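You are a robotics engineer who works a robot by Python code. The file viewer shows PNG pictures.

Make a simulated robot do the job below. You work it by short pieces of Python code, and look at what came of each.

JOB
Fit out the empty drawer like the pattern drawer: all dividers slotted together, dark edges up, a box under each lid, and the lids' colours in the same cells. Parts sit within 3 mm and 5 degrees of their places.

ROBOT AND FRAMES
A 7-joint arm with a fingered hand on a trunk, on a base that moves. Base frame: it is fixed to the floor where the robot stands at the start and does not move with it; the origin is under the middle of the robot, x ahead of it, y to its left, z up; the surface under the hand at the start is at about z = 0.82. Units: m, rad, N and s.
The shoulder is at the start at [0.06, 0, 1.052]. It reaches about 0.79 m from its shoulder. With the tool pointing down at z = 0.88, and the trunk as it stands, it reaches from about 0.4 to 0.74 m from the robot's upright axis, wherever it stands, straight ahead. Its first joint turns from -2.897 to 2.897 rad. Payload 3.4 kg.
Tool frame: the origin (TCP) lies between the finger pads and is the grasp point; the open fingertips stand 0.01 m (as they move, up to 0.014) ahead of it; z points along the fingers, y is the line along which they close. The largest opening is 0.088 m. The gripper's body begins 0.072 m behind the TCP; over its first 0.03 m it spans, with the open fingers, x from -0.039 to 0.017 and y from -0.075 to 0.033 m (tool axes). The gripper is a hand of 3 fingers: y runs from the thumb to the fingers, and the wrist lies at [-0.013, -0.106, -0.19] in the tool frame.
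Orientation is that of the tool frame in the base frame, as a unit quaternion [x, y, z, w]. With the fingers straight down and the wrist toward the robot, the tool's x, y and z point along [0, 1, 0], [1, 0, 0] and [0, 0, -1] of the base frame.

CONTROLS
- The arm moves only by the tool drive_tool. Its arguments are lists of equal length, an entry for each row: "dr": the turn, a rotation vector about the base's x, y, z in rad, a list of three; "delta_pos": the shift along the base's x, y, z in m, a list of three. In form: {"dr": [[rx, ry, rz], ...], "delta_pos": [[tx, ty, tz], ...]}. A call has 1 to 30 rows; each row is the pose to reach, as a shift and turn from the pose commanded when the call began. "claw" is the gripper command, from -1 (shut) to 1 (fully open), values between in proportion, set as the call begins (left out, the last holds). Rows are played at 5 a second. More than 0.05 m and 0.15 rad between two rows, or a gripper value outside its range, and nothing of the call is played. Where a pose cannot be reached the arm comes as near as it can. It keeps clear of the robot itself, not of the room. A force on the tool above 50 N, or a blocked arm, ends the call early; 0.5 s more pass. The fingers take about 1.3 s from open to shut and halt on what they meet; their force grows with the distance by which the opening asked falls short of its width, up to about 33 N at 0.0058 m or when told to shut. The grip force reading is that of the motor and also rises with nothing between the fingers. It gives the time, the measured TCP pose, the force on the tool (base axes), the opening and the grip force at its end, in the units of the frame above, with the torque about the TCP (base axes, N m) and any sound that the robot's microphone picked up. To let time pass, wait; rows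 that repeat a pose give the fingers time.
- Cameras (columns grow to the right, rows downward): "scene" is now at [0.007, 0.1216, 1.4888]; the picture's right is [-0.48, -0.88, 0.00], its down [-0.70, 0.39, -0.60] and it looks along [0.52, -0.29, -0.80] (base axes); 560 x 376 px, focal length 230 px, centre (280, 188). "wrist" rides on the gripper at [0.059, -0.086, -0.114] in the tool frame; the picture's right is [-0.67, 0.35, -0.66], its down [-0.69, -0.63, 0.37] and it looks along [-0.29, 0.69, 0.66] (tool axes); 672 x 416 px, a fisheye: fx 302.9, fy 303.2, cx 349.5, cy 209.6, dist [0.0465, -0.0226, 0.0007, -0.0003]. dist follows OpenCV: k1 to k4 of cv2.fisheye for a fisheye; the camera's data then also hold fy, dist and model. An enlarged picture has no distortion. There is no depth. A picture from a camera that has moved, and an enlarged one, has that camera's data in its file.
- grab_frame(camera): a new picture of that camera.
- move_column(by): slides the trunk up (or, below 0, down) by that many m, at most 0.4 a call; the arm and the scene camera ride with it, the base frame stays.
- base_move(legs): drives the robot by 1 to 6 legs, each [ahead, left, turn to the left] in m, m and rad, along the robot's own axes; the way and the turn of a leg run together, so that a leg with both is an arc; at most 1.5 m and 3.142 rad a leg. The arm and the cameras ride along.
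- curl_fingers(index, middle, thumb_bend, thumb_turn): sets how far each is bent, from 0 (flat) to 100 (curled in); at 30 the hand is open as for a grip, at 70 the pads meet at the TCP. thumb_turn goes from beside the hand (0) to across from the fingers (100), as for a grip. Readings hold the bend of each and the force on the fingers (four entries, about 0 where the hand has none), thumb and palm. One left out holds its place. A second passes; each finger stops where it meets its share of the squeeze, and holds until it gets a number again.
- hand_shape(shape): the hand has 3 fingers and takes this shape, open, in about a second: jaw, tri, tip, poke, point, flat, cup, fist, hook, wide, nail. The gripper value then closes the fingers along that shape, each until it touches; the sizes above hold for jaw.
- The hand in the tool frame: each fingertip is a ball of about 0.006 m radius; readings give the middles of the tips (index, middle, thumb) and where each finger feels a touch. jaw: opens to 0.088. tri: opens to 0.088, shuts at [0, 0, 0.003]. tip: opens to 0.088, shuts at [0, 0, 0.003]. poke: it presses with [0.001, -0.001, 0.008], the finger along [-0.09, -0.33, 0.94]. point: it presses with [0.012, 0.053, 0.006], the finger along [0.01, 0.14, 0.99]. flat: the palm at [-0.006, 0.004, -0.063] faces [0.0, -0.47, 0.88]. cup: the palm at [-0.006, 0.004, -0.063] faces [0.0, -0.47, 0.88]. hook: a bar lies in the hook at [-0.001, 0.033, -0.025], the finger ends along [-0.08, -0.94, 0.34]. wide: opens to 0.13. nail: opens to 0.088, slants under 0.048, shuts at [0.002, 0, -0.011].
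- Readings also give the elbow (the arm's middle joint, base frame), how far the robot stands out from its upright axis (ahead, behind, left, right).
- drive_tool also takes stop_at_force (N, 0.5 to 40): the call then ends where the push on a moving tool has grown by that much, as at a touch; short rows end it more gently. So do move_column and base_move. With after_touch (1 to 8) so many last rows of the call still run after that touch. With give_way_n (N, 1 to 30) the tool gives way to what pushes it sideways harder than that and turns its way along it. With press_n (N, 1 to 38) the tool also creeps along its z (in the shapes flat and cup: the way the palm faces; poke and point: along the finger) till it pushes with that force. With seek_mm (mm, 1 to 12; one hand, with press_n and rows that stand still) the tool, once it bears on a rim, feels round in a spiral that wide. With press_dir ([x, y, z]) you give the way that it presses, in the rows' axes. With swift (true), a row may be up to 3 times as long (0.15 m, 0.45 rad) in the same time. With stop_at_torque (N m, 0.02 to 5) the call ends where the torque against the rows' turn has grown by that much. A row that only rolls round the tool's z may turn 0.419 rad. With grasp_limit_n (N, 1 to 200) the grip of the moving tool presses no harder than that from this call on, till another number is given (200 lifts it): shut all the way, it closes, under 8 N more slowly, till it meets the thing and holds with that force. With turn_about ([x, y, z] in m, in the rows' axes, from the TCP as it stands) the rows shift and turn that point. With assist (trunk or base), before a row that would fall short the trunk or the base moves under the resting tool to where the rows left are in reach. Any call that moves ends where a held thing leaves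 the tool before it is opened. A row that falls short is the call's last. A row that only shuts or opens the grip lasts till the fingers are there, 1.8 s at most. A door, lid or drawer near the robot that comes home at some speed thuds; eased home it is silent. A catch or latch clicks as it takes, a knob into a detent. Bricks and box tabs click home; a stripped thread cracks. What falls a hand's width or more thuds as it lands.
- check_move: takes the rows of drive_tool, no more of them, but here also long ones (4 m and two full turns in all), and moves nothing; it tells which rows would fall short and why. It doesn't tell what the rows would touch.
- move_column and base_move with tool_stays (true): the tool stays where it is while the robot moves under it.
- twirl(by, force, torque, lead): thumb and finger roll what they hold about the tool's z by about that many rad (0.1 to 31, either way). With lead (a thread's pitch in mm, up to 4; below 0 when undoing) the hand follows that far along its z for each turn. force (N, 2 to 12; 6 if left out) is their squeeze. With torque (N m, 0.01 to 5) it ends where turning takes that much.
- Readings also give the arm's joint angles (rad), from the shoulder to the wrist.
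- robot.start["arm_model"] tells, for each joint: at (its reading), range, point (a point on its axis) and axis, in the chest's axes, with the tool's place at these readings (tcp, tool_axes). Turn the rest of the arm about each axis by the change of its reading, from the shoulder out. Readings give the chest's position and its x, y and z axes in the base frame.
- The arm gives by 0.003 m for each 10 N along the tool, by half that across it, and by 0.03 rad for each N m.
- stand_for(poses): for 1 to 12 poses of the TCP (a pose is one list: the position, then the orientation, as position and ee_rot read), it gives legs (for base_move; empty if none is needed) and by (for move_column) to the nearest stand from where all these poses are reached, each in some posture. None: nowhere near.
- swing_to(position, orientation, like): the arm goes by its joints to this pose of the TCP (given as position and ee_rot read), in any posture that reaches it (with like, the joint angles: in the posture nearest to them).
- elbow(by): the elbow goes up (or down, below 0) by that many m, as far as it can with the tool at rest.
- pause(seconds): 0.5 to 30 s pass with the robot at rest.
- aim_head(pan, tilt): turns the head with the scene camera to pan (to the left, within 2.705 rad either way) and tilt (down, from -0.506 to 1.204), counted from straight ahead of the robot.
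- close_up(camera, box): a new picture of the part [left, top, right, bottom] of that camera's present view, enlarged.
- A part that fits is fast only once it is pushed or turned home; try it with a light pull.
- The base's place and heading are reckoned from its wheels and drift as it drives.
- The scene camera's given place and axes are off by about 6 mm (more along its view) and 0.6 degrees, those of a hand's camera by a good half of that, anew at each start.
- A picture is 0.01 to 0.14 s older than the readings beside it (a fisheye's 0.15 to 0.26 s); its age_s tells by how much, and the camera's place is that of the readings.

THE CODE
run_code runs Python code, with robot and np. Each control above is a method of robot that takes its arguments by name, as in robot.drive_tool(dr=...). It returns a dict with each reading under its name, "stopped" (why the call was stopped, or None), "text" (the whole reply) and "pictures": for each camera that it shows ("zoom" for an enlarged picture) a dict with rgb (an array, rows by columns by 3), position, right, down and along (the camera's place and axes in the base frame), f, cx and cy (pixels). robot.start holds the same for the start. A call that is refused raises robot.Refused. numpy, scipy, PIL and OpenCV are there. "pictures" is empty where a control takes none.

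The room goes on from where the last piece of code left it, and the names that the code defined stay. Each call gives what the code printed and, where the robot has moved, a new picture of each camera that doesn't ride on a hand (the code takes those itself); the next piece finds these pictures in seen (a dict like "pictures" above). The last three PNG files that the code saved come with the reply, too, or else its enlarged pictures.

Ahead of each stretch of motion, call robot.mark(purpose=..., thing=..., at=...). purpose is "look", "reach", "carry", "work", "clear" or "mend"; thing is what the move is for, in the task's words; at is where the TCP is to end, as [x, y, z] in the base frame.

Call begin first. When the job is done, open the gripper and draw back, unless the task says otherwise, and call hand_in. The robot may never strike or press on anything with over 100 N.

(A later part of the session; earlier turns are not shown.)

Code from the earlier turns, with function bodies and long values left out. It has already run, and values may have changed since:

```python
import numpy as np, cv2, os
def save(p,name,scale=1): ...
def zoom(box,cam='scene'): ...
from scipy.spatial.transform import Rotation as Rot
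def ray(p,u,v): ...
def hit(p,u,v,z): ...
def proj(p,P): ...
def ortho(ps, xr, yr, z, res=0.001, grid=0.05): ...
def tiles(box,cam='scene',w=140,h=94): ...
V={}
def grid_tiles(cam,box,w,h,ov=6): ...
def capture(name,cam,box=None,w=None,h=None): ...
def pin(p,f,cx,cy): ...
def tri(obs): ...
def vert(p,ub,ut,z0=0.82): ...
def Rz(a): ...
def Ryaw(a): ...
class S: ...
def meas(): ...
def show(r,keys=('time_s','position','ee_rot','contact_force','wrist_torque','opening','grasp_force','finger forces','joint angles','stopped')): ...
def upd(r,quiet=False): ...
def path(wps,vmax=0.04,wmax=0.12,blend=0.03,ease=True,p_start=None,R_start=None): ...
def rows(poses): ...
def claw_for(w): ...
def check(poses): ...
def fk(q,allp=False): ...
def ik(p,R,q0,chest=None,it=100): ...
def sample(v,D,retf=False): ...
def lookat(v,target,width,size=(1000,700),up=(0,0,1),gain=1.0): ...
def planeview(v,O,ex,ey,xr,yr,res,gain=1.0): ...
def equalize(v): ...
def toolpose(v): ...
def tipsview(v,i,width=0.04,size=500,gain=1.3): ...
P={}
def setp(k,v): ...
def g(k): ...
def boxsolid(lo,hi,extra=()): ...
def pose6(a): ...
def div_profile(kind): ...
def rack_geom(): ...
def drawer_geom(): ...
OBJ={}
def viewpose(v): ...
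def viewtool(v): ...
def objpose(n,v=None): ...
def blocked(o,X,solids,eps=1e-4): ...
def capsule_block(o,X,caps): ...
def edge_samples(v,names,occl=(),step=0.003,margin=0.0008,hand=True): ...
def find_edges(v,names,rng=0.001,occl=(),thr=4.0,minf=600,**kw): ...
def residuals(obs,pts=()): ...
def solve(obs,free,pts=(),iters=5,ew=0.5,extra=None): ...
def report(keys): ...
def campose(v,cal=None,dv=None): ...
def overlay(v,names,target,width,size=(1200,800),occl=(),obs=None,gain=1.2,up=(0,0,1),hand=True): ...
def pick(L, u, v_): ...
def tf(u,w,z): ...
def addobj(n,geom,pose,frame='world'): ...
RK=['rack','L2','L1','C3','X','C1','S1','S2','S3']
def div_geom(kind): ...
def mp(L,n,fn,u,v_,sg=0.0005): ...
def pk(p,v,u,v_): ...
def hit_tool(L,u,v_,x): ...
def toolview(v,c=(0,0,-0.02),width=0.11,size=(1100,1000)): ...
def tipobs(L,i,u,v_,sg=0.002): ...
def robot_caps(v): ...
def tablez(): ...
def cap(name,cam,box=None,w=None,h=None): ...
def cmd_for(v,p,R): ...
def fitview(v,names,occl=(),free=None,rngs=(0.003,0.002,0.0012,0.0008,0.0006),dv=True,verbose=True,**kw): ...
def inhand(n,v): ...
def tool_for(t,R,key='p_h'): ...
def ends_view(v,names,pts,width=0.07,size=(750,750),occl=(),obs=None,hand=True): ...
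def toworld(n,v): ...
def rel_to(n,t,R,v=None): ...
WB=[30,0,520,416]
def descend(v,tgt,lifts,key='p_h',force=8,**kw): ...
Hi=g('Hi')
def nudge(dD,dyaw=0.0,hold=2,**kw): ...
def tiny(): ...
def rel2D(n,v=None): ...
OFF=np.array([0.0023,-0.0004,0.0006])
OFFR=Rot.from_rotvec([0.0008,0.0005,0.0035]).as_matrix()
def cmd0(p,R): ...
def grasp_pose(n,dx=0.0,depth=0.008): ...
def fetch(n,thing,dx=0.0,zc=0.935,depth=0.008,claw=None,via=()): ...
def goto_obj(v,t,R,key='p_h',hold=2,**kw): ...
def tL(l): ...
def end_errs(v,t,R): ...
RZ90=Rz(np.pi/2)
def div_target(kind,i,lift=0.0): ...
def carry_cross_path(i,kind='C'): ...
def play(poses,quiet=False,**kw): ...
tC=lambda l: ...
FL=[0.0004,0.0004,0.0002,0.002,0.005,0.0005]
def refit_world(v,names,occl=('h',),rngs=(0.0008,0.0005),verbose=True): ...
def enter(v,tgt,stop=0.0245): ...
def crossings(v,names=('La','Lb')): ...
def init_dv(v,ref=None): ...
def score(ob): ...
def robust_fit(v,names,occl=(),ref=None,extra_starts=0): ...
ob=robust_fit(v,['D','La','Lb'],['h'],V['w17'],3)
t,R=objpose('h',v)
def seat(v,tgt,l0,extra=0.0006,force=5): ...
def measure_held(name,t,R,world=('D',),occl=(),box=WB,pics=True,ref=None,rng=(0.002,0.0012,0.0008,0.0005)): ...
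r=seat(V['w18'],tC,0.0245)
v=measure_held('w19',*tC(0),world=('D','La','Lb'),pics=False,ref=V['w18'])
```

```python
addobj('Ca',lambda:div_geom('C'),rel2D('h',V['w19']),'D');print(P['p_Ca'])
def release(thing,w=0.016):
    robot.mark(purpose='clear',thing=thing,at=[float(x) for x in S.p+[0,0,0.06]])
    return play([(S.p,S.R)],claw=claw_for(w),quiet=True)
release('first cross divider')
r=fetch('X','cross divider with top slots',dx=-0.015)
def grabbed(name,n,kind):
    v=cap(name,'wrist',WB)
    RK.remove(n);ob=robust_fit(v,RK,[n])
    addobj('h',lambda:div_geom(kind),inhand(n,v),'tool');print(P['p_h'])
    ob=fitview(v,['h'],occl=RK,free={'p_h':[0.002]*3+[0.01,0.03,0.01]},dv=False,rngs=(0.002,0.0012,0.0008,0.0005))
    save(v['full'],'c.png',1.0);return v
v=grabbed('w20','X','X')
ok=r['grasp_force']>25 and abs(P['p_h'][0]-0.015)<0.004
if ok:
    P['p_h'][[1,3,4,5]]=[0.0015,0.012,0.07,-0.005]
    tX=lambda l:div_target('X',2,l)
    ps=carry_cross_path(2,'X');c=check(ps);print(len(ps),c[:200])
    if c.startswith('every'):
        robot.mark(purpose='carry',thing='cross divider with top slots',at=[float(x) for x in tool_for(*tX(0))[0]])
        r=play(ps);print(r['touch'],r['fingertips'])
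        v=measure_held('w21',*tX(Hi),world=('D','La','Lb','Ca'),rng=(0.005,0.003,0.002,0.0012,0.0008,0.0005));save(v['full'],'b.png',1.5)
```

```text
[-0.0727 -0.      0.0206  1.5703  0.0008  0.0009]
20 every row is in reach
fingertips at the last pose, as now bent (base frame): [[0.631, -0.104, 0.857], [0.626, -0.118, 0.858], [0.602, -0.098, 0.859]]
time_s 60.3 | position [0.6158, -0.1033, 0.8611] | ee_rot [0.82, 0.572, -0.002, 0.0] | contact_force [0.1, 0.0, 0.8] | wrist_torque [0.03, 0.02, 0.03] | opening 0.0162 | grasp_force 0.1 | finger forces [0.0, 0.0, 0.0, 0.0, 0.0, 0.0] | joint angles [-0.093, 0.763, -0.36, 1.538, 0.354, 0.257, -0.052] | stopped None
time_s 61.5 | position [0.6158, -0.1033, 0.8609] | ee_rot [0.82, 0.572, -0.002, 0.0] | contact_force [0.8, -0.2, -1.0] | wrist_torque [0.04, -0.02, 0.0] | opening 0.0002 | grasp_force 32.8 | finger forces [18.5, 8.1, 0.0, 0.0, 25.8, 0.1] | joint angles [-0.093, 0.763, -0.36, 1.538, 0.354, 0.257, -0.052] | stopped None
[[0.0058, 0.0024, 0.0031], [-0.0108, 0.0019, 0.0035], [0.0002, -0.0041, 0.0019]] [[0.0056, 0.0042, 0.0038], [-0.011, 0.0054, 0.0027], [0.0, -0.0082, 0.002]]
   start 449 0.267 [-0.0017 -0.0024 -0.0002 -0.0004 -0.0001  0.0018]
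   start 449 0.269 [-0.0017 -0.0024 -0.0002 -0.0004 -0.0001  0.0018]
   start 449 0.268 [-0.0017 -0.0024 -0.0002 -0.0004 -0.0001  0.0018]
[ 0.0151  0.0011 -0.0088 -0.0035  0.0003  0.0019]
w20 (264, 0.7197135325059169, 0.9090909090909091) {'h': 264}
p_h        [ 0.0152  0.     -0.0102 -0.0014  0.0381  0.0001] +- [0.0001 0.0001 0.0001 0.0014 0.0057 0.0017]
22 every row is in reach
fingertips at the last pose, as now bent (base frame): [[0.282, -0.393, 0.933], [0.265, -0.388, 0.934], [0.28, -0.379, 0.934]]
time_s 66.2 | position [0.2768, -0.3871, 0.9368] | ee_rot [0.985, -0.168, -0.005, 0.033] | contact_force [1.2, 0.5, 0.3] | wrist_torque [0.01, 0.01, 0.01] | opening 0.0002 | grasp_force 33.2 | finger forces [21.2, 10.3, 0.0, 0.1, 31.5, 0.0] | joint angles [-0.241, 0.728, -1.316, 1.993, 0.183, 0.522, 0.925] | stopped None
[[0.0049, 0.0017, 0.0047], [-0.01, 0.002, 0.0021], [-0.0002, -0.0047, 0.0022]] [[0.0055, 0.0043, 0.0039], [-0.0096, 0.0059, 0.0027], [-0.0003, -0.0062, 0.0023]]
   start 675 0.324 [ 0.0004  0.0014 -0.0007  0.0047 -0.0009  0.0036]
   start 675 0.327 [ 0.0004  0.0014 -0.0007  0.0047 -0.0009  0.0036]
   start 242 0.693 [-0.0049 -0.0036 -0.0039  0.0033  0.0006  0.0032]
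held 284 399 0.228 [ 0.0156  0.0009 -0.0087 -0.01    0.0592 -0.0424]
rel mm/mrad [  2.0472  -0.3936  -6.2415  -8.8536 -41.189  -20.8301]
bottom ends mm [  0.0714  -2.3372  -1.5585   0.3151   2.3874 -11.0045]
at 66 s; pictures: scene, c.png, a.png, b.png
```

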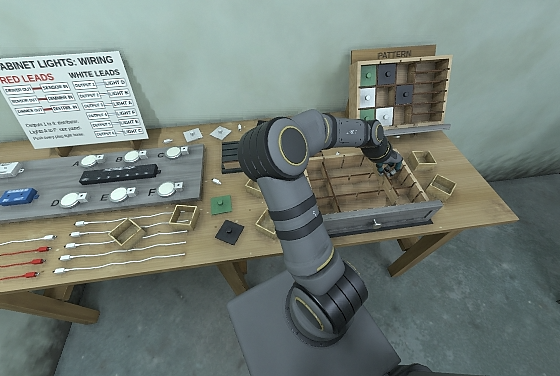

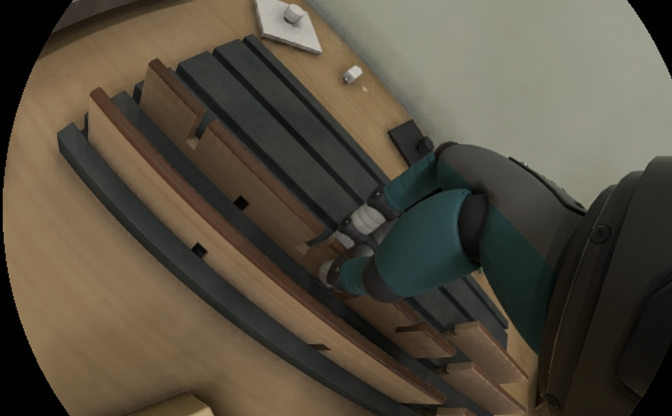

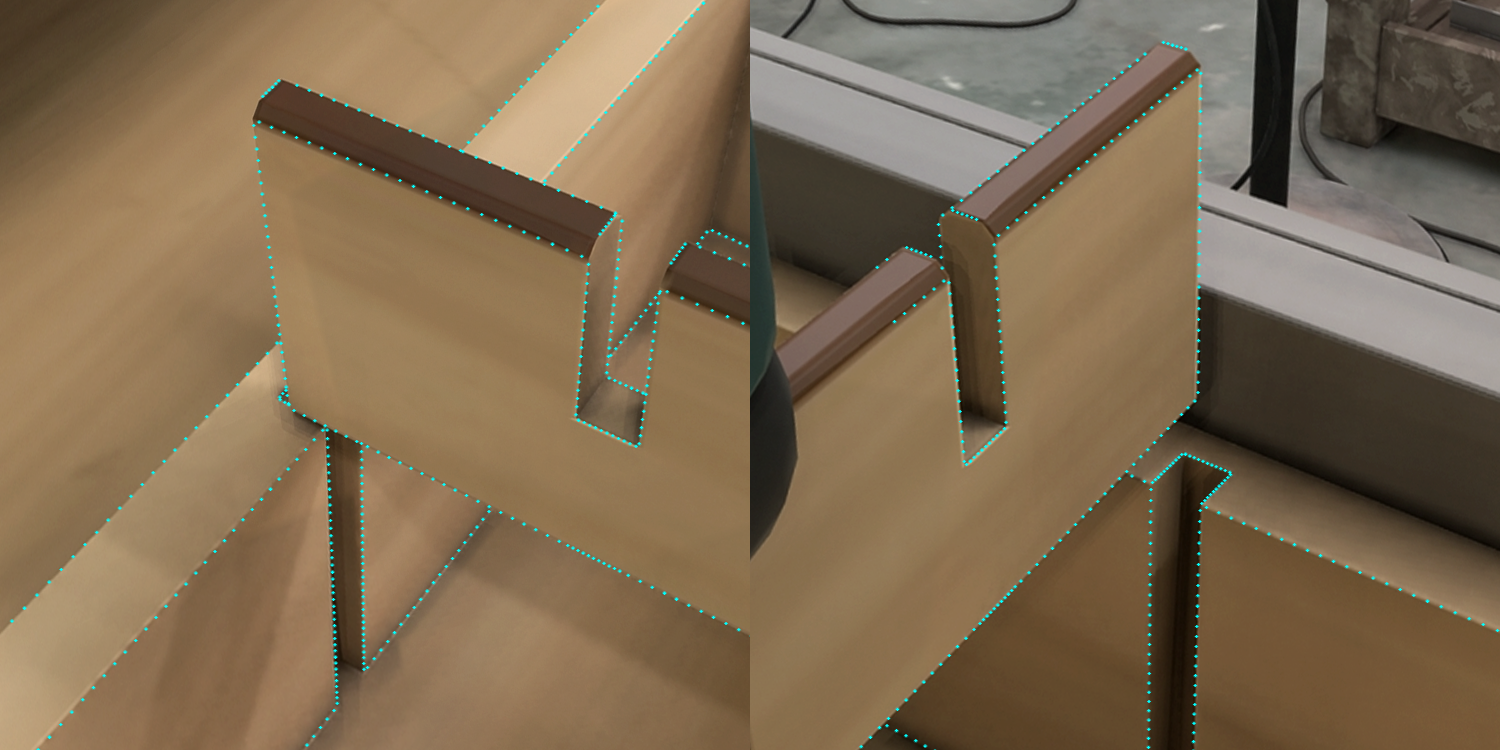

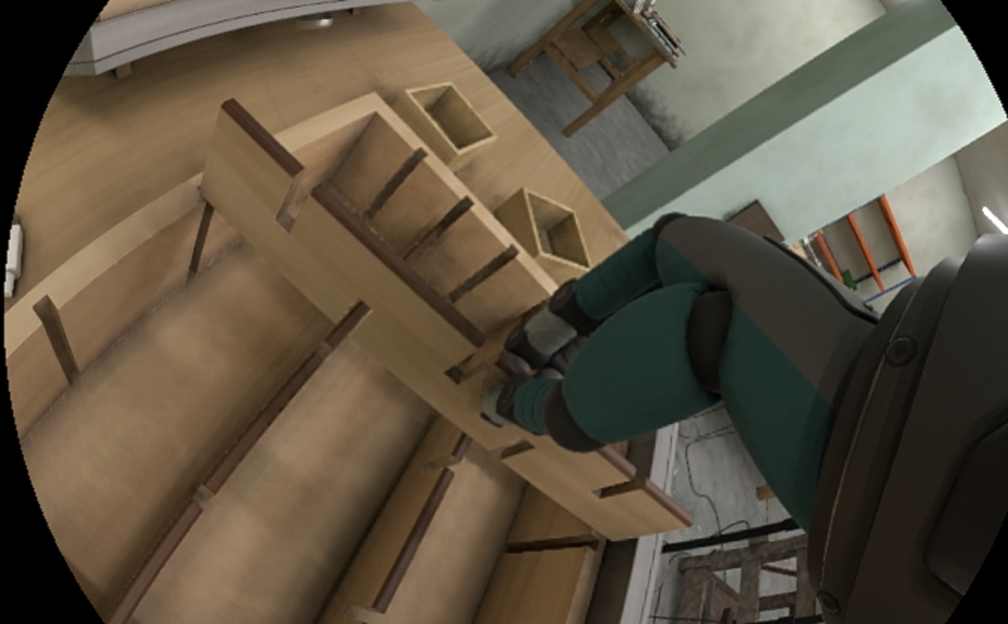

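```python
v=V['w21'];o,R=viewtool(v);print(o-v['cmd'][0],Rot.from_matrix(R@v['cmd'][1].T).as_rotvec())
ob=refit_world(v,['La','Lb'],occl=['h','Ca'])
r=goto_obj(v,*tX(Hi+0.003))
v=measure_held('w22',*tX(Hi),world=('D','La','Lb','Ca'),pics=False,ref=V['w21'],rng=(0.004,0.003,0.002,0.0012,0.0008,0.0005))
e=end_errs(v,*tX(Hi))
if np.abs(e[:,:2]).max()<0.002:
    def enter(v,tgt,stop=0.025):
        e=end_errs(v,*tgt(Hi));top=-e[:,2].mean()
        lifts=([Hi+top*0.7,Hi+0.002] if top>0.0035 else [Hi+min(top,0.002)])+[Hi+0.001,Hi-0.001,Hi-0.004]+list(np.arange(Hi-0.009,stop+0.002,-0.005))+[stop]*3
        return descend(v,tgt,lifts,force=6)
    r=enter(v,tX);print(r.get('mean force'),r['touch'])
    v=measure_held('w23',*tX(0.025),world=('D','La','Lb','Ca'),pics=False,ref=V['w22'])
    ob=refit_world(v,['La','Lb'],occl=['h','Ca']);print(1000*np.array(rel_to('h',*tX(0.025),v)))
    save(crossings(v),'a.png')
```

```text
[ 0.0038 -0.001   0.0035] [0.0039 0.0019 0.0036]
w21 (1036, 0.18744487055153403, 0.9961389961389961) {'D': 559, 'La': 255, 'Lb': 222}
p_La       [-0.1687  0.0378  0.0208 -0.001   0.0041  0.0004] +- [0.0001 0.0001 0.0002 0.0006 0.0017 0.0005]
p_Lb       [-0.1688 -0.0381  0.0207 -0.0011 -0.0007  0.0002] +- [0.0001 0.0001 0.0002 0.0008 0.002  0.0005]
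dv_w21     [ 0.0002  0.0007  0.      0.0044 -0.0008  0.0036] +- [0.0005 0.0008 0.0004 0.0002 0.0001 0.0001]
time_s 67.3 | position [0.2769, -0.3854, 0.9337] | ee_rot [0.983, -0.181, 0.016, 0.033] | contact_force [0.3, -0.1, 1.6] | wrist_torque [0.0, 0.01, -0.01] | opening 0.0002 | grasp_force 33.1 | finger forces [22.0, 11.0, 0.0, 0.0, 32.9, 0.1] | joint angles [-0.239, 0.719, -1.312, 2.011, 0.206, 0.497, 0.946] | stopped None
   start 775 0.241 [-0.0009  0.0015  0.0015  0.0033 -0.0006 -0.    ]
   start 775 0.242 [-0.0009  0.0015  0.0015  0.0033 -0.0006 -0.    ]
   start 775 0.24 [-0.0008  0.0015  0.0015  0.0033 -0.0006 -0.    ]
held 294 403 0.197 [ 0.0154  0.0005 -0.0088 -0.0337  0.0652 -0.0426]
rel mm/mrad [  0.8026  -0.5948  -0.4185   3.8115   0.3768 -21.3915]
bottom ends mm [ 0.7915 -3.215  -0.4666  0.8439  1.681  -0.371 ]
at 67 s; pictures: scene, 504_zoom.png, 505_zoom.png, 506_zoom.png
```

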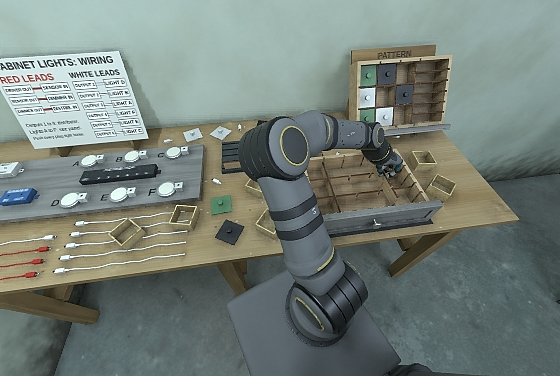

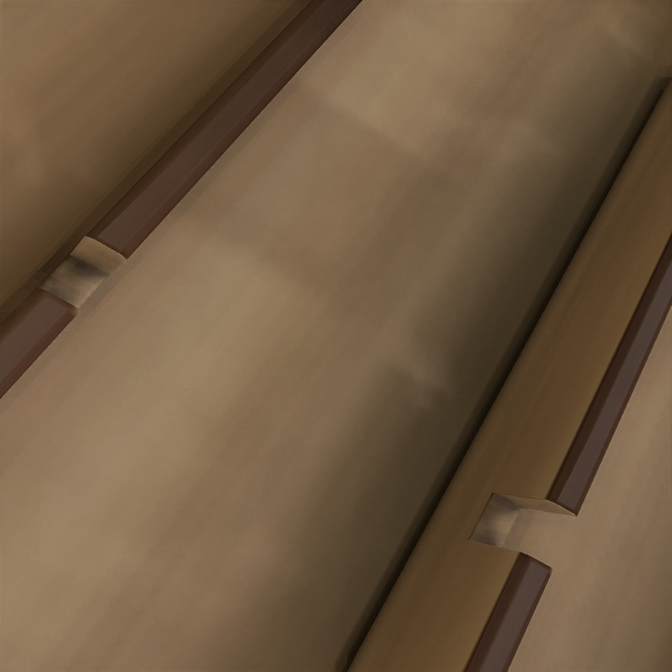

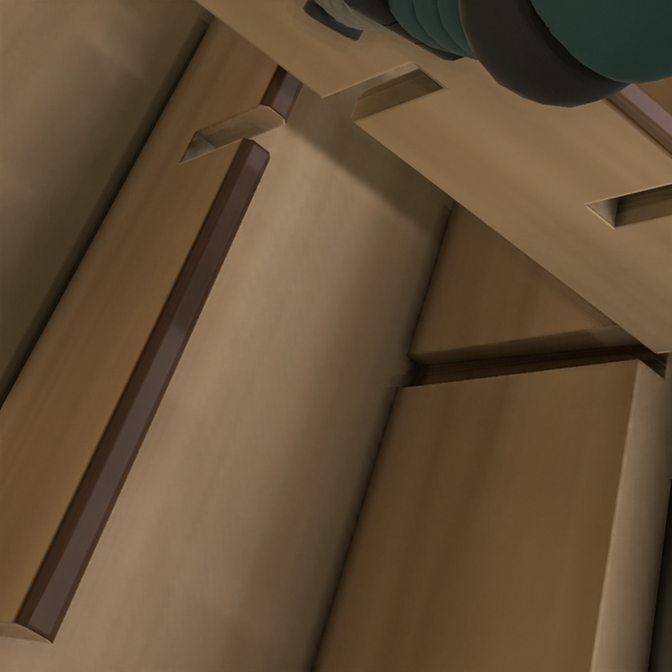

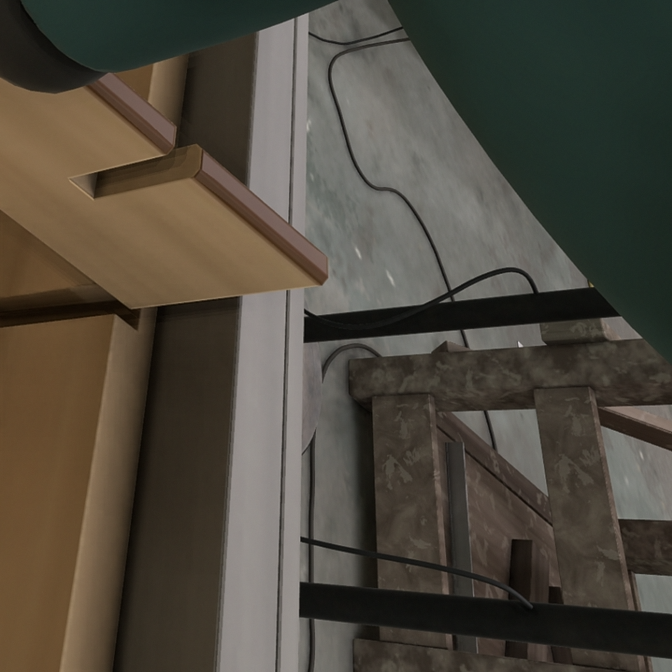

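```python
robot.mark(purpose='carry',thing='cross divider with top slots',at=[float(x) for x in tool_for(*tX(0))[0]])
r=nudge([0,0,-0.0018]);print(r.get('mean force'))
v=measure_held('w23',*tX(Hi),world=('D','La','Lb','Ca'),pics=True,ref=V['w22'],rng=(0.004,0.003,0.002,0.0012,0.0008,0.0005))
```

```text
time_s 68.0 | position [0.276, -0.3865, 0.9368] | ee_rot [0.983, -0.182, 0.016, 0.032] | contact_force [-0.7, -0.1, -0.5] | wrist_torque [0.01, 0.06, 0.01] | opening 0.0002 | grasp_force 32.4 | finger forces [22.0, 10.9, 0.0, 0.0, 32.8, 0.1] | joint angles [-0.244, 0.716, -1.318, 2.012, 0.204, 0.503, 0.944] | stopped None
[-0.08, 0.05, -0.44]
   start 781 0.244 [-0.0002 -0.0006 -0.0002  0.0028 -0.0007 -0.0009]
   start 780 0.244 [-0.0002 -0.0006 -0.0002  0.0028 -0.0007 -0.0009]
   start 780 0.244 [-0.0002 -0.0006 -0.0002  0.0028 -0.0007 -0.0009]
held 287 402 0.201 [ 0.0154  0.0005 -0.0087 -0.0337  0.0649 -0.0415]
rel mm/mrad [  0.4082  -0.7125  -0.8885   6.0213   0.8541 -19.5913]
bottom ends mm [ 0.4221 -3.2264 -0.9938  0.4661  1.2573 -0.7848]
at 68 s; pictures: scene, a.png
```

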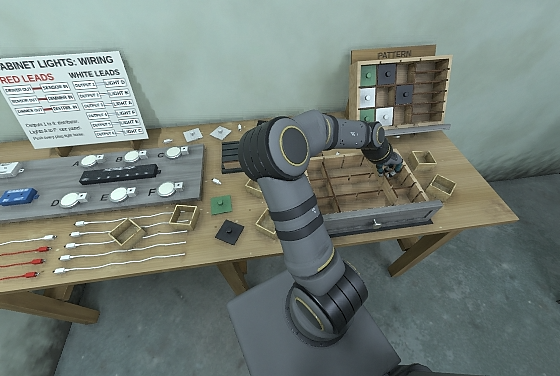

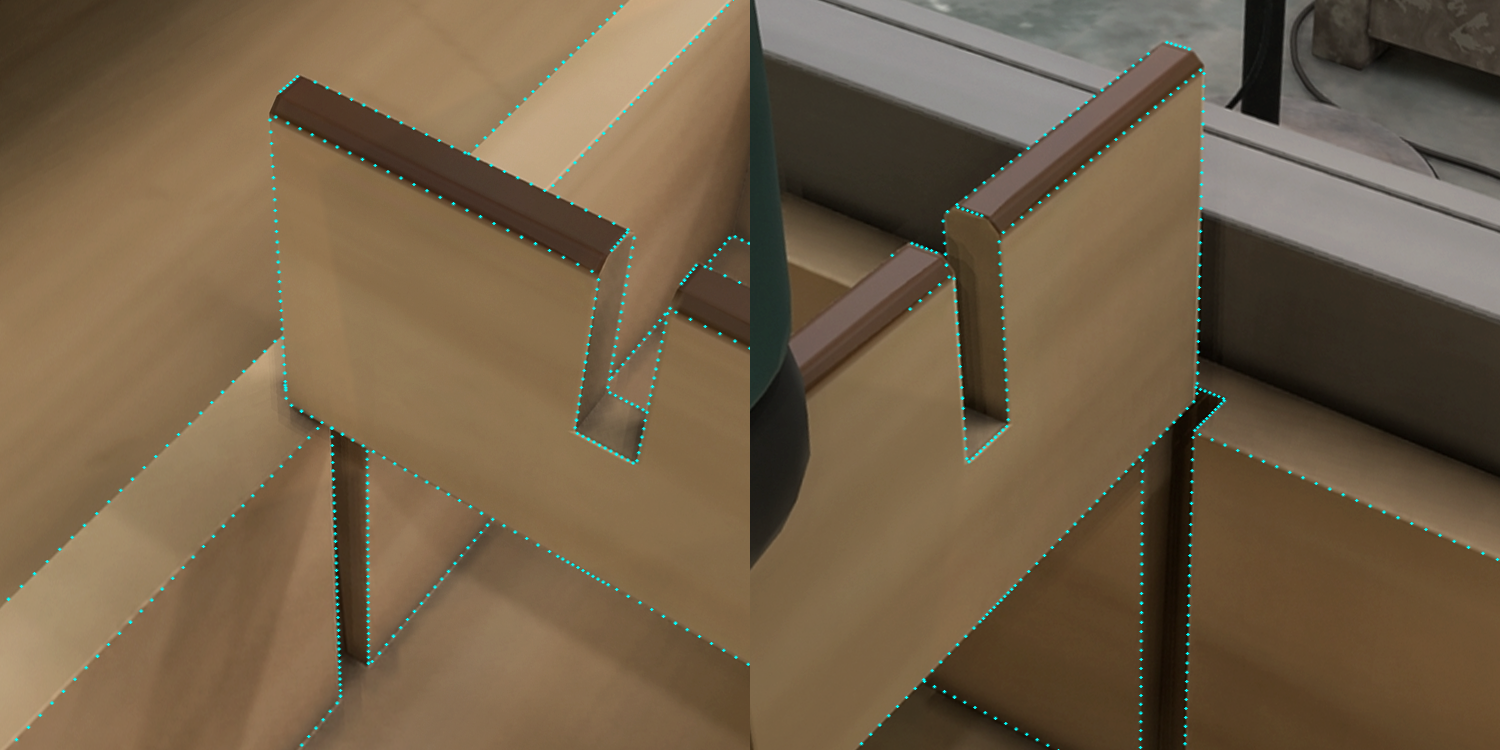

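```python
def enter(v,tgt,stop=0.025,pre=()):
    e=end_errs(v,*tgt(Hi));top=-e[:,2].mean()
    lifts=list(pre)+([Hi+top*0.8,Hi+0.003] if top>0.004 else [Hi+0.002])+[Hi+0.0015,Hi-0.001,Hi-0.004]+list(np.arange(Hi-0.009,stop+0.002,-0.005))+[stop]*3
    return descend(v,tgt,lifts,force=6)
r=enter(V['w23'],tX);print(r.get('mean force'),r['touch'])
v=measure_held('w24',*tX(0.025),world=('D','La','Lb','Ca'),pics=False,ref=V['w23'])
ob=refit_world(v,['La','Lb'],occl=['h','Ca']);print(1000*np.array(rel_to('h',*tX(0.025),v)))
save(crossings(v),'a.png')
```

```text
time_s 70.8 | position [0.2751, -0.3868, 0.8918] | ee_rot [0.981, -0.19, 0.014, 0.037] | contact_force [0.2, 0.0, -0.4] | wrist_torque [0.0, 0.02, -0.03] | opening 0.0002 | grasp_force 33.1 | finger forces [21.9, 10.9, 0.0, 0.0, 32.6, 0.0] | joint angles [-0.171, 0.805, -1.208, 2.032, 0.258, 0.41, 0.986] | stopped None
[0.04, -0.21, -0.5] [[0.0051, 0.0024, 0.0041], [-0.0102, 0.0021, 0.003], [-0.0009, -0.0042, 0.0016]]
   start 628 0.226 [-0.0009  0.0015  0.0003  0.0041  0.0003  0.0014]
held 287 354 0.132 [ 0.0154  0.0005 -0.0088 -0.0329  0.0692 -0.041 ]
rel mm/mrad [ 0.3672  0.1315 -1.6012  1.6255 -0.0458 -1.4086]
bottom ends mm [ 0.365  -0.103  -1.5961  0.3652  0.2194 -1.6063]
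w24 (842, 0.19263683306773413, 0.997624703087886) {'D': 555, 'La': 145, 'Lb': 142}
p_La       [-0.1688  0.0378  0.0208 -0.001   0.0031  0.0004] +- [0.0001 0.0001 0.0002 0.0006 0.004  0.0005]
p_Lb       [-0.1688 -0.0382  0.0207 -0.0015 -0.0031  0.0002] +- [0.0001 0.0001 0.0002 0.001  0.0021 0.0005]
dv_w24     [-0.0008  0.0013  0.0005  0.004   0.0003  0.0014] +- [0.0005 0.0007 0.0005 0.0002 0.0001 0.0001]
[[ 0.3392  0.168  -1.5999]
 [ 1.718   0.117  -1.6426]]
at 71 s; pictures: scene, a.png
```

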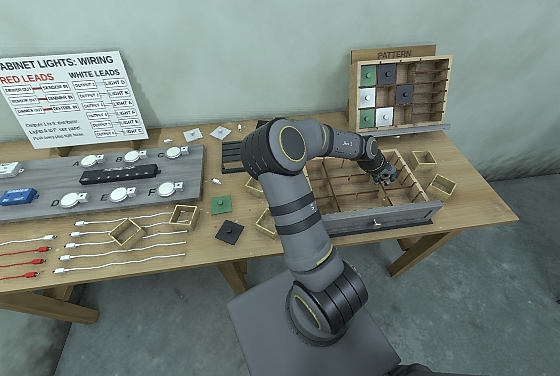

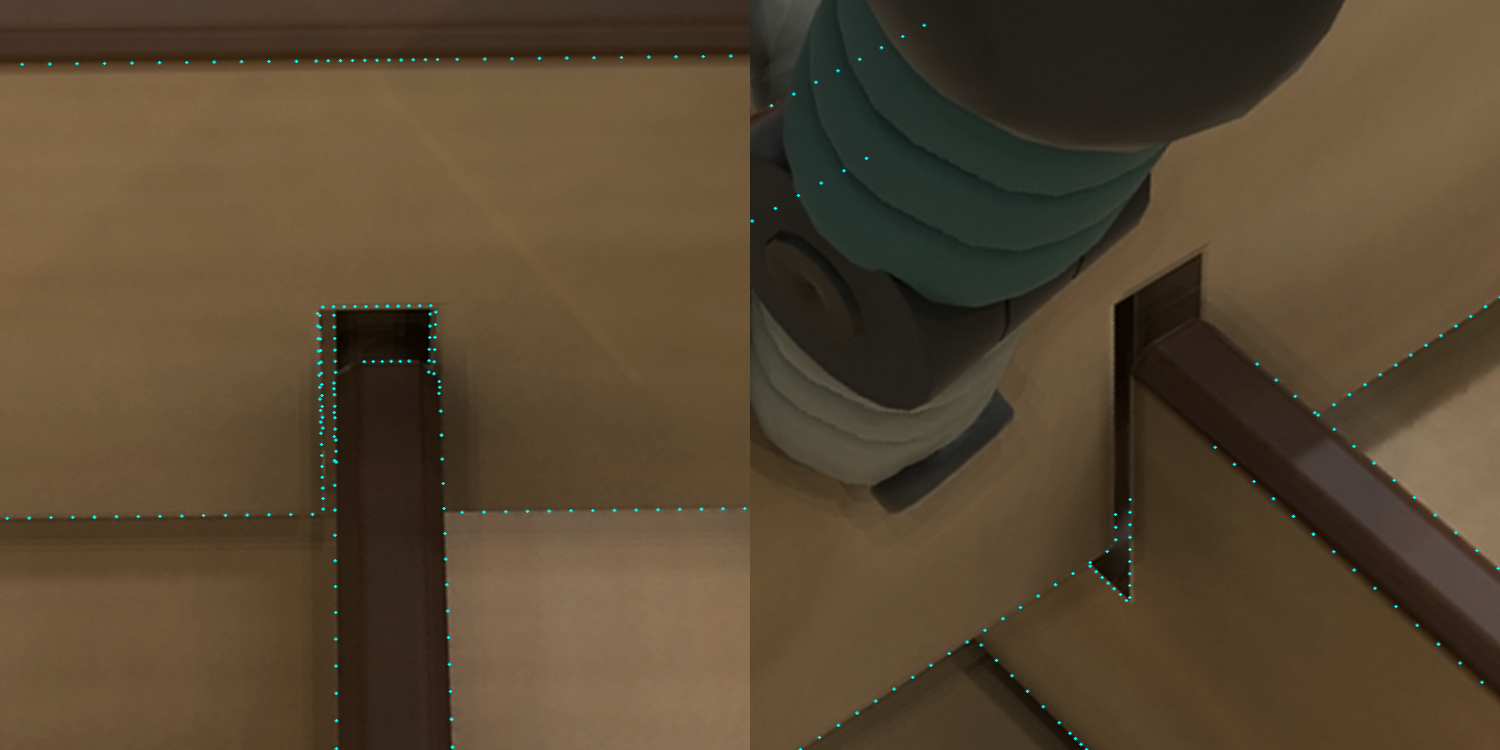

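```python
def cross_target(i,lift):
    t,R=objpose('D');x=-g('gx1')-i*g('pitch');ys=[];xs=[]
    for n,y0 in(('La',0.038),('Lb',-0.038)):
        a=P['p_'+n];ys.append(a[1]+a[3]*(x-a[0])-a[4]*0.02-y0);xs.append(a[0]+g('LL')/2-g('Ls1')+g('gx1'))
    return t+R@[x+0.7*np.mean(xs),np.mean(ys),g('Hi')-g('H')-lift+0.0002],R@RZ90
tX=lambda l:cross_target(2,l)
r=seat(V['w24'],tX,0.025,extra=0.0008);print(r.get('mean force'))
v=measure_held('w25',*tX(0),world=('D','La','Lb'),pics=False,ref=V['w24'])
save(v['full'],'b.png',1.5)
```

```text
corr mm [-0.5838 -0.0562  1.6   ]
time_s 73.8 | position [0.2743, -0.386, 0.8674] | ee_rot [0.981, -0.19, 0.014, 0.036] | contact_force [1.5, -0.4, 3.0] | wrist_torque [0.01, 0.03, -0.01] | opening 0.0002 | grasp_force 33.0 | finger forces [23.0, 10.3, 0.0, 0.1, 33.5, 0.0] | joint angles [-0.127, 0.852, -1.14, 2.037, 0.29, 0.351, 1.004] | stopped None
[0.86, -0.49, 3.17]
   start 569 0.208 [-0.0003 -0.0005 -0.0016  0.004  -0.0004  0.0015]
held 256 314 0.135 [ 0.0154  0.0006 -0.009  -0.0315  0.0741 -0.043 ]
rel mm/mrad [-0.2895 -0.066  -0.0264  5.4595 -0.6685  0.7154]
bottom ends mm [-0.3196 -0.2307  0.0496 -0.3195 -0.394  -0.1038]
at 74 s; pictures: scene, b.png
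```

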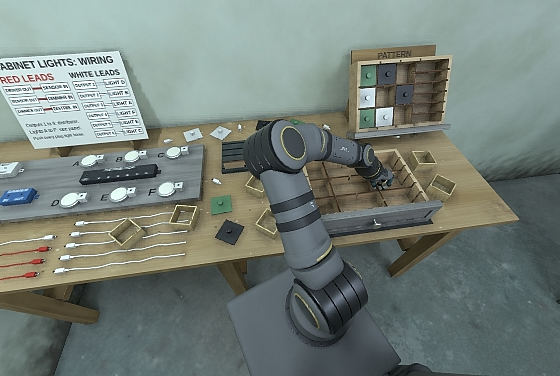

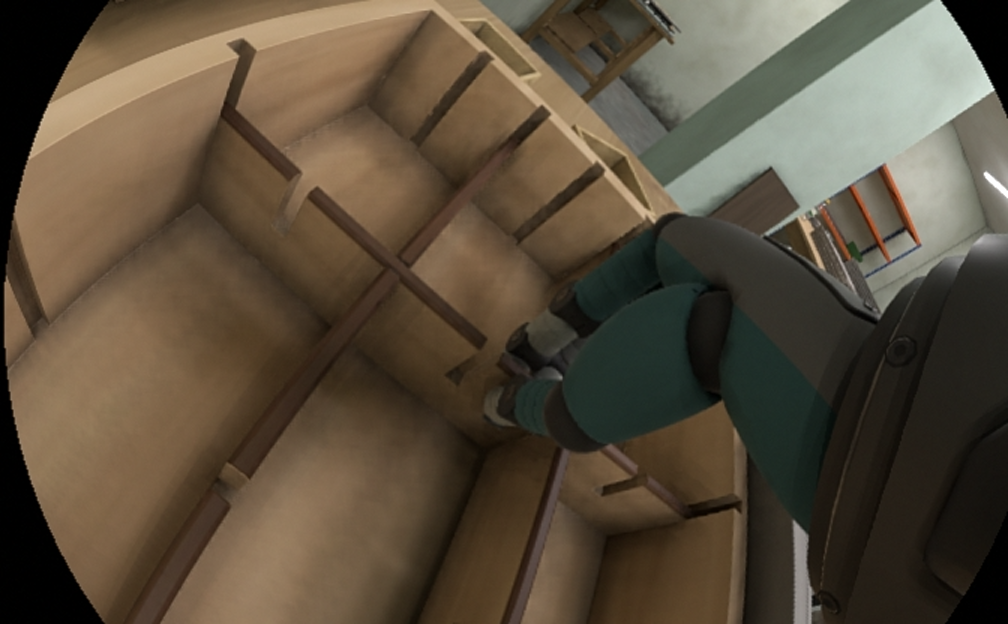

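```python
addobj('Xa',lambda:div_geom('X'),rel2D('h',V['w25']),'D');print(P['p_Xa'])
release('cross divider with top slots')
r=fetch('C1','last cross divider')
v=grabbed('w26','C1','C')
def carry_path(tgt,lift=0.006,zc=0.968):
    pc,Rc_=cmd0(*tool_for(*tgt(g('Hi')+lift)))
    mid=Rot.from_rotvec(Rot.from_matrix(Rc_@S.R.T).as_rotvec()*0.1).as_matrix()@S.R
    d=pc[:2]-S.p[:2];d/=np.linalg.norm(d)
    ps=path([(S.p+[0,0,0.06],S.R),(np.r_[S.p[:2]+0.015*d,zc],mid),(np.r_[pc[:2],zc+0.004],Rc_),(pc,Rc_)],vmax=0.03,wmax=0.13,blend=0.015)
    return ps+[ps[-1]]*2
ok=r['grasp_force']>25 and abs(P['p_h'][0])<0.004
if ok:
    P['p_h'][[1,3,4,5]]=[0.0012,0.008,0.07,-0.008]
    tC=lambda l:cross_target(1,l)
    ps=carry_path(tC);c=check(ps);print(len(ps),c[:200])
    if c.startswith('every'):
        robot.mark(purpose='carry',thing='last cross divider',at=[float(x) for x in tool_for(*tC(0))[0]])
        r=play(ps);print(r['touch'],r['fingertips'])
        v=measure_held('w27',*tC(Hi),world=('D','La','Lb','Ca','Xa'),rng=(0.005,0.003,0.002,0.0012,0.0008,0.0005));save(v['full'],'b.png',1.2)
        o,R=viewtool(v);print(o-v['cmd'][0],Rot.from_matrix(R@v['cmd'][1].T).as_rotvec())
```

```text
[-0.2249 -0.0004  0.0206  1.5715  0.0055 -0.0007]
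21 every row is in reach
fingertips at the last pose, as now bent (base frame): [[0.604, -0.078, 0.858], [0.599, -0.091, 0.858], [0.575, -0.073, 0.858]]
time_s 79.6 | position [0.5893, -0.0767, 0.8626] | ee_rot [0.82, 0.573, 0.0, 0.003] | contact_force [0.2, 0.7, -0.5] | wrist_torque [-0.01, 0.01, -0.01] | opening 0.0166 | grasp_force 0.0 | finger forces [0.1, 0.0, 0.0, 0.0, 0.1, 0.0] | joint angles [-0.164, 0.66, -0.358, 1.71, 0.195, 0.176, 0.119] | stopped None
time_s 80.8 | position [0.5893, -0.0767, 0.8625] | ee_rot [0.82, 0.573, 0.0, 0.003] | contact_force [-0.1, -0.1, 0.7] | wrist_torque [-0.02, 0.0, 0.03] | opening 0.0015 | grasp_force 32.6 | finger forces [10.0, 7.3, 0.1, 0.0, 17.5, 0.0] | joint angles [-0.164, 0.66, -0.358, 1.71, 0.195, 0.176, 0.119] | stopped None
[[0.004, 0.0029, 0.0028], [-0.0102, 0.003, 0.0028], [-0.0003, -0.0021, 0.0021]] [[0.0043, 0.0069, 0.0039], [-0.0104, 0.0067, 0.0038], [0.0, -0.0065, 0.002]]
   start 309 0.371 [ 0.0002 -0.0017  0.0004  0.0011 -0.0003 -0.0006]
   start 309 0.368 [ 0.0002 -0.0017  0.0004  0.0011 -0.0003 -0.0006]
   start 309 0.376 [ 0.0002 -0.0017  0.0004  0.0011 -0.0003 -0.0006]
[ 0.0003  0.0011 -0.0079 -0.002   0.0031  0.0021]
w26 (160, 0.2632711255501051, 0.99375) {'h': 160}
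p_h        [ 0.0002  0.0002 -0.0078 -0.0018 -0.0139  0.0031] +- [0.0001 0.0002 0.0002 0.0012 0.0063 0.0017]
20 every row is in reach
fingertips at the last pose, as now bent (base frame): [[0.319, -0.328, 0.937], [0.306, -0.324, 0.937], [0.32, -0.315, 0.937]]
time_s 85.1 | position [0.3174, -0.3205, 0.9416] | ee_rot [0.984, -0.174, -0.004, 0.034] | contact_force [-1.3, -0.2, -0.2] | wrist_torque [-0.02, 0.02, -0.02] | opening 0.0 | grasp_force 33.0 | finger forces [20.2, 12.2, 0.0, 0.0, 32.5, 0.1] | joint angles [-0.511, 0.681, -1.353, 2.046, -0.005, 0.641, 1.241] | stopped None
[[0.0054, 0.0036, 0.0033], [-0.0085, 0.0032, 0.0031], [-0.0005, -0.0019, 0.0016]] [[0.0043, 0.0069, 0.0039], [-0.0095, 0.0061, 0.0034], [0.0008, -0.005, 0.0024]]
   start 505 0.574 [ 0.0029 -0.001   0.0018  0.0029  0.0005  0.0008]
   start 879 0.298 [ 0.002   0.0011 -0.0013  0.0041  0.0003  0.0002]
   start 880 0.299 [ 0.002   0.0011 -0.0013  0.0041  0.0003  0.0002]
held 50 183 0.926 [ 0.0005  0.0034 -0.0084  0.0867  0.0857 -0.0003]
rel mm/mrad [ 2.7137  2.5819 -6.8553 16.1348 13.1034 83.831 ]
bottom ends mm [ 2.9231 11.4742 -8.2855  3.7466 -7.7154 -5.4445]
[ 0.0044 -0.0016  0.0008] [ 0.0013  0.0011 -0.0022]
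at 85 s; pictures: scene, c.png, a.png, b.png
```

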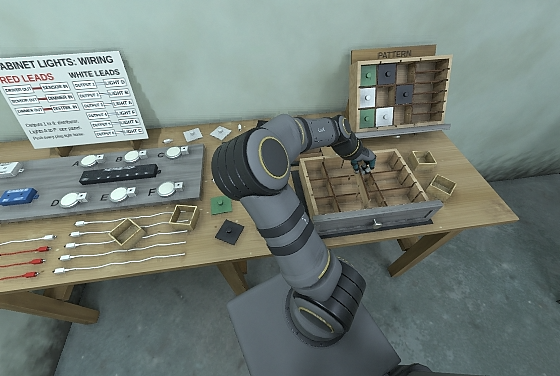

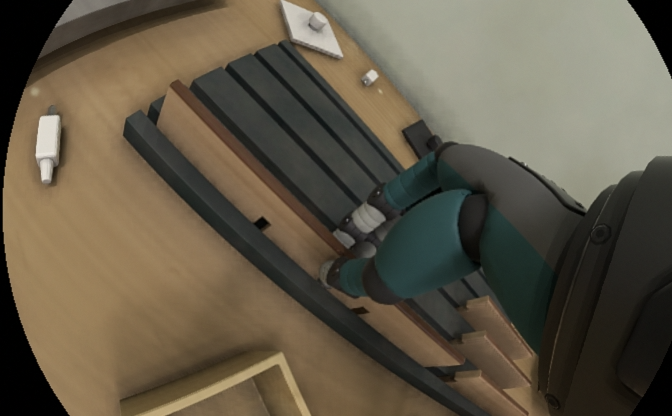

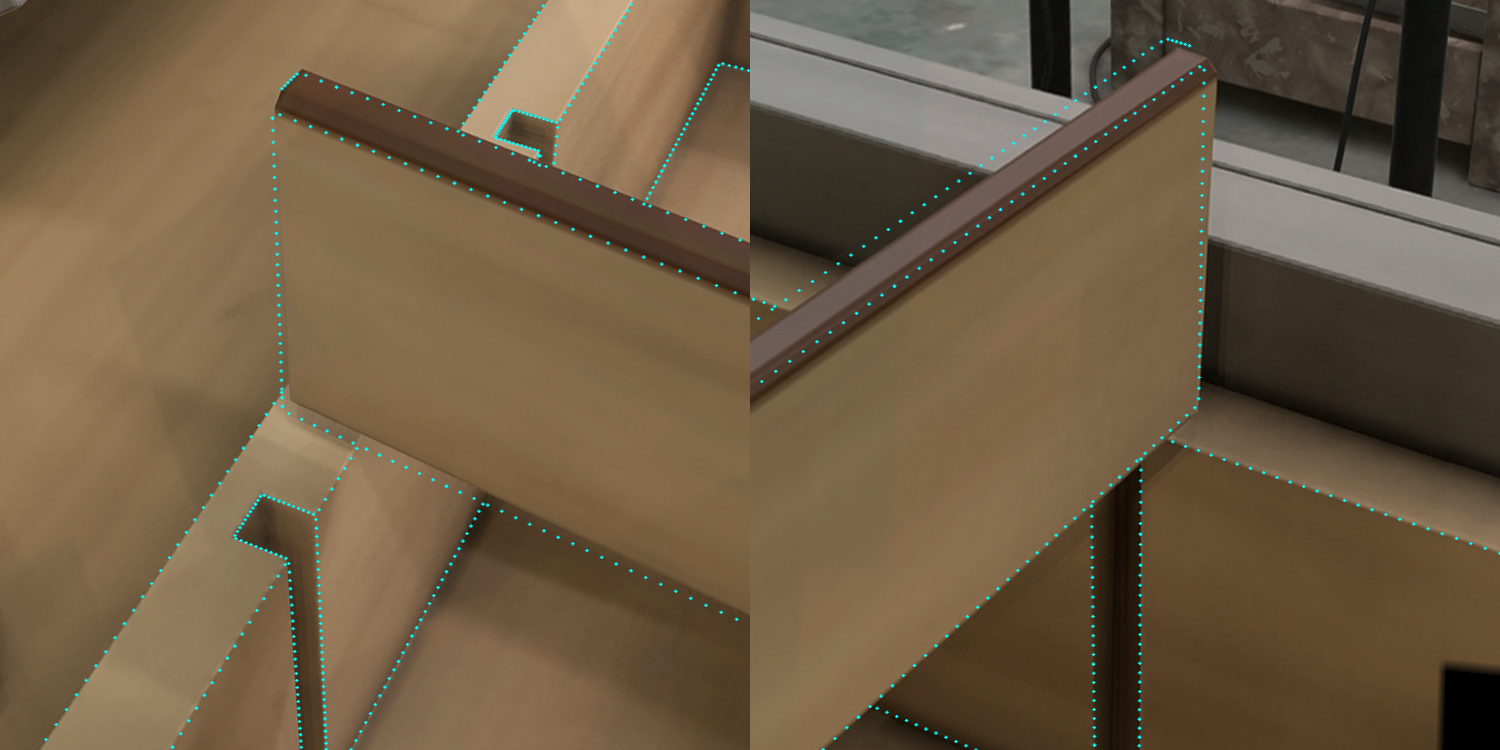

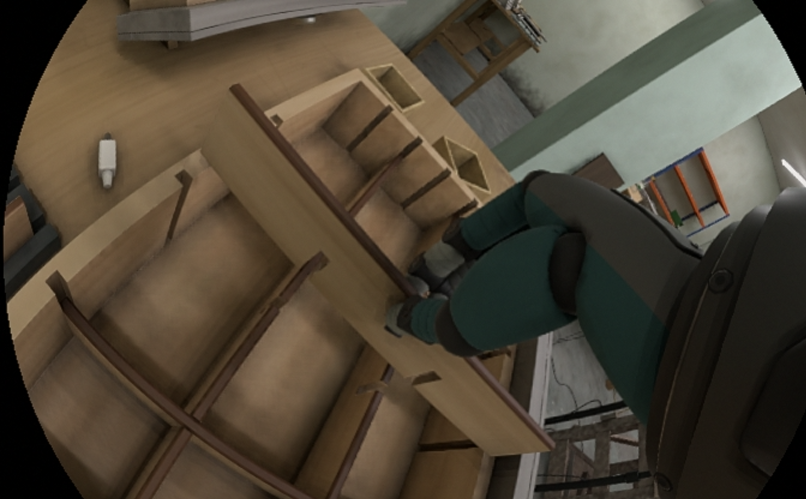

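```python
def fit_held(v,occl,sig=[0.002]*3+[0.05,0.08,0.05],tries=8,spread=(0.0005,0.001,0.0005,0.03,0.04,0.03),good=0.65):
    p0=P['p_h'].copy();best=None;rs=np.random.RandomState(1)
    for i in range(tries):
        P['p_h'][:]=p0 if i<2 else (best[1] if i%2 else p0)+rs.randn(6)*spread
        o2=fitview(v,['h'],occl=occl,free={'p_h':sig},dv=False,rngs=(0.001,0.0007,0.0005) if i==0 else (0.005,0.003,0.002,0.002,0.0012,0.0008,0.0005),verbose=False)
        sc=score(o2);n=len(residuals(o2))
        if best is None or sc>best[0]: best=(sc,P['p_h'].copy(),o2,n)
        if best[0]>good*best[3] and best[3]>60 and i>=1: break
    P['p_h'][:]=best[1];print('held',i,round(best[0]),best[3],np.median(np.abs(residuals(best[2]))).round(3),P['p_h']);return best[2]
def held_report(v,t,R,world,pics=True):
    v['p_h']=P['p_h'].copy()
    a,A_=objpose('h',v);pr=OBJ['h']['geom']()[0];x0=pr[0][1][3];x1=-pr[-1][1][0]
    print('rel mm/mrad',1000*np.array(rel_to('h',t,R,v)).ravel());print('bottom ends mm',1000*end_errs(v,t,R).ravel())
    if pics: save(ends_view(v,['h']+list(world),[a+A_@[x0-0.01,0,0.035],a+A_@[x1+0.01,0,0.035]],0.08),'a.png')
    else: tiny()
def measure_held(name,t,R,world=('D',),occl=(),box=WB,pics=True,ref=None,rng=None):
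    v=cap(name,'wrist',box)
    oh=fit_held(v,[]) if ref is None else None
    ob=robust_fit(v,list(world),['h']+list(occl),ref)
    oh=fit_held(v,list(world)+list(occl));v['obs']=ob+oh
    held_report(v,t,R,world,pics)
    o,Rt=viewtool(v);print('true-cmd',1000*(o-v['cmd'][0]),1000*Rot.from_matrix(Rt@v['cmd'][1].T).as_rotvec())
    return v
v=V['w27'];W=['D','La','Lb','Ca','Xa']
oh=fit_held(v,W);ob=refit_world(v,W[1:]);held_report(v,*tC(Hi),W)
```

```text
held 1 184 239 0.146 [ 0.0003  0.0028 -0.0082  0.0936  0.055   0.0043]
w27 (1361, 0.17972170219350075, 0.991182953710507) {'D': 750, 'La': 271, 'Lb': 192, 'Ca': 146, 'Xa': 2}
p_La       [-0.1687  0.0377  0.0208  0.      0.0027  0.0005] +- [0.0001 0.0001 0.0002 0.0004 0.0016 0.0005]
p_Lb       [-0.1688 -0.0383  0.0208 -0.0003 -0.002   0.0002] +- [0.0001 0.0001 0.0002 0.0007 0.0021 0.0005]
p_Ca       [-0.0728 -0.0001  0.0206  1.5708 -0.002   0.0009] +- [0.0001 0.0002 0.0002 0.0007 0.0018 0.0005]
p_Xa       [-0.2249 -0.0004  0.0206  1.5715  0.0052 -0.0007] +- [0.0003 0.0004 0.0002 0.002  0.0047 0.0005]
dv_w27     [ 0.002   0.0012 -0.0015  0.0041  0.0002  0.0002] +- [0.0004 0.0005 0.0002 0.0001 0.0001 0.0001]
rel mm/mrad [  2.5532   2.0611  -6.6083 -14.7472  16.7295  91.0191]
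bottom ends mm [ 2.787  13.148  -8.6082  3.7665 -7.628  -4.6308]
at 85 s; pictures: a.png
```

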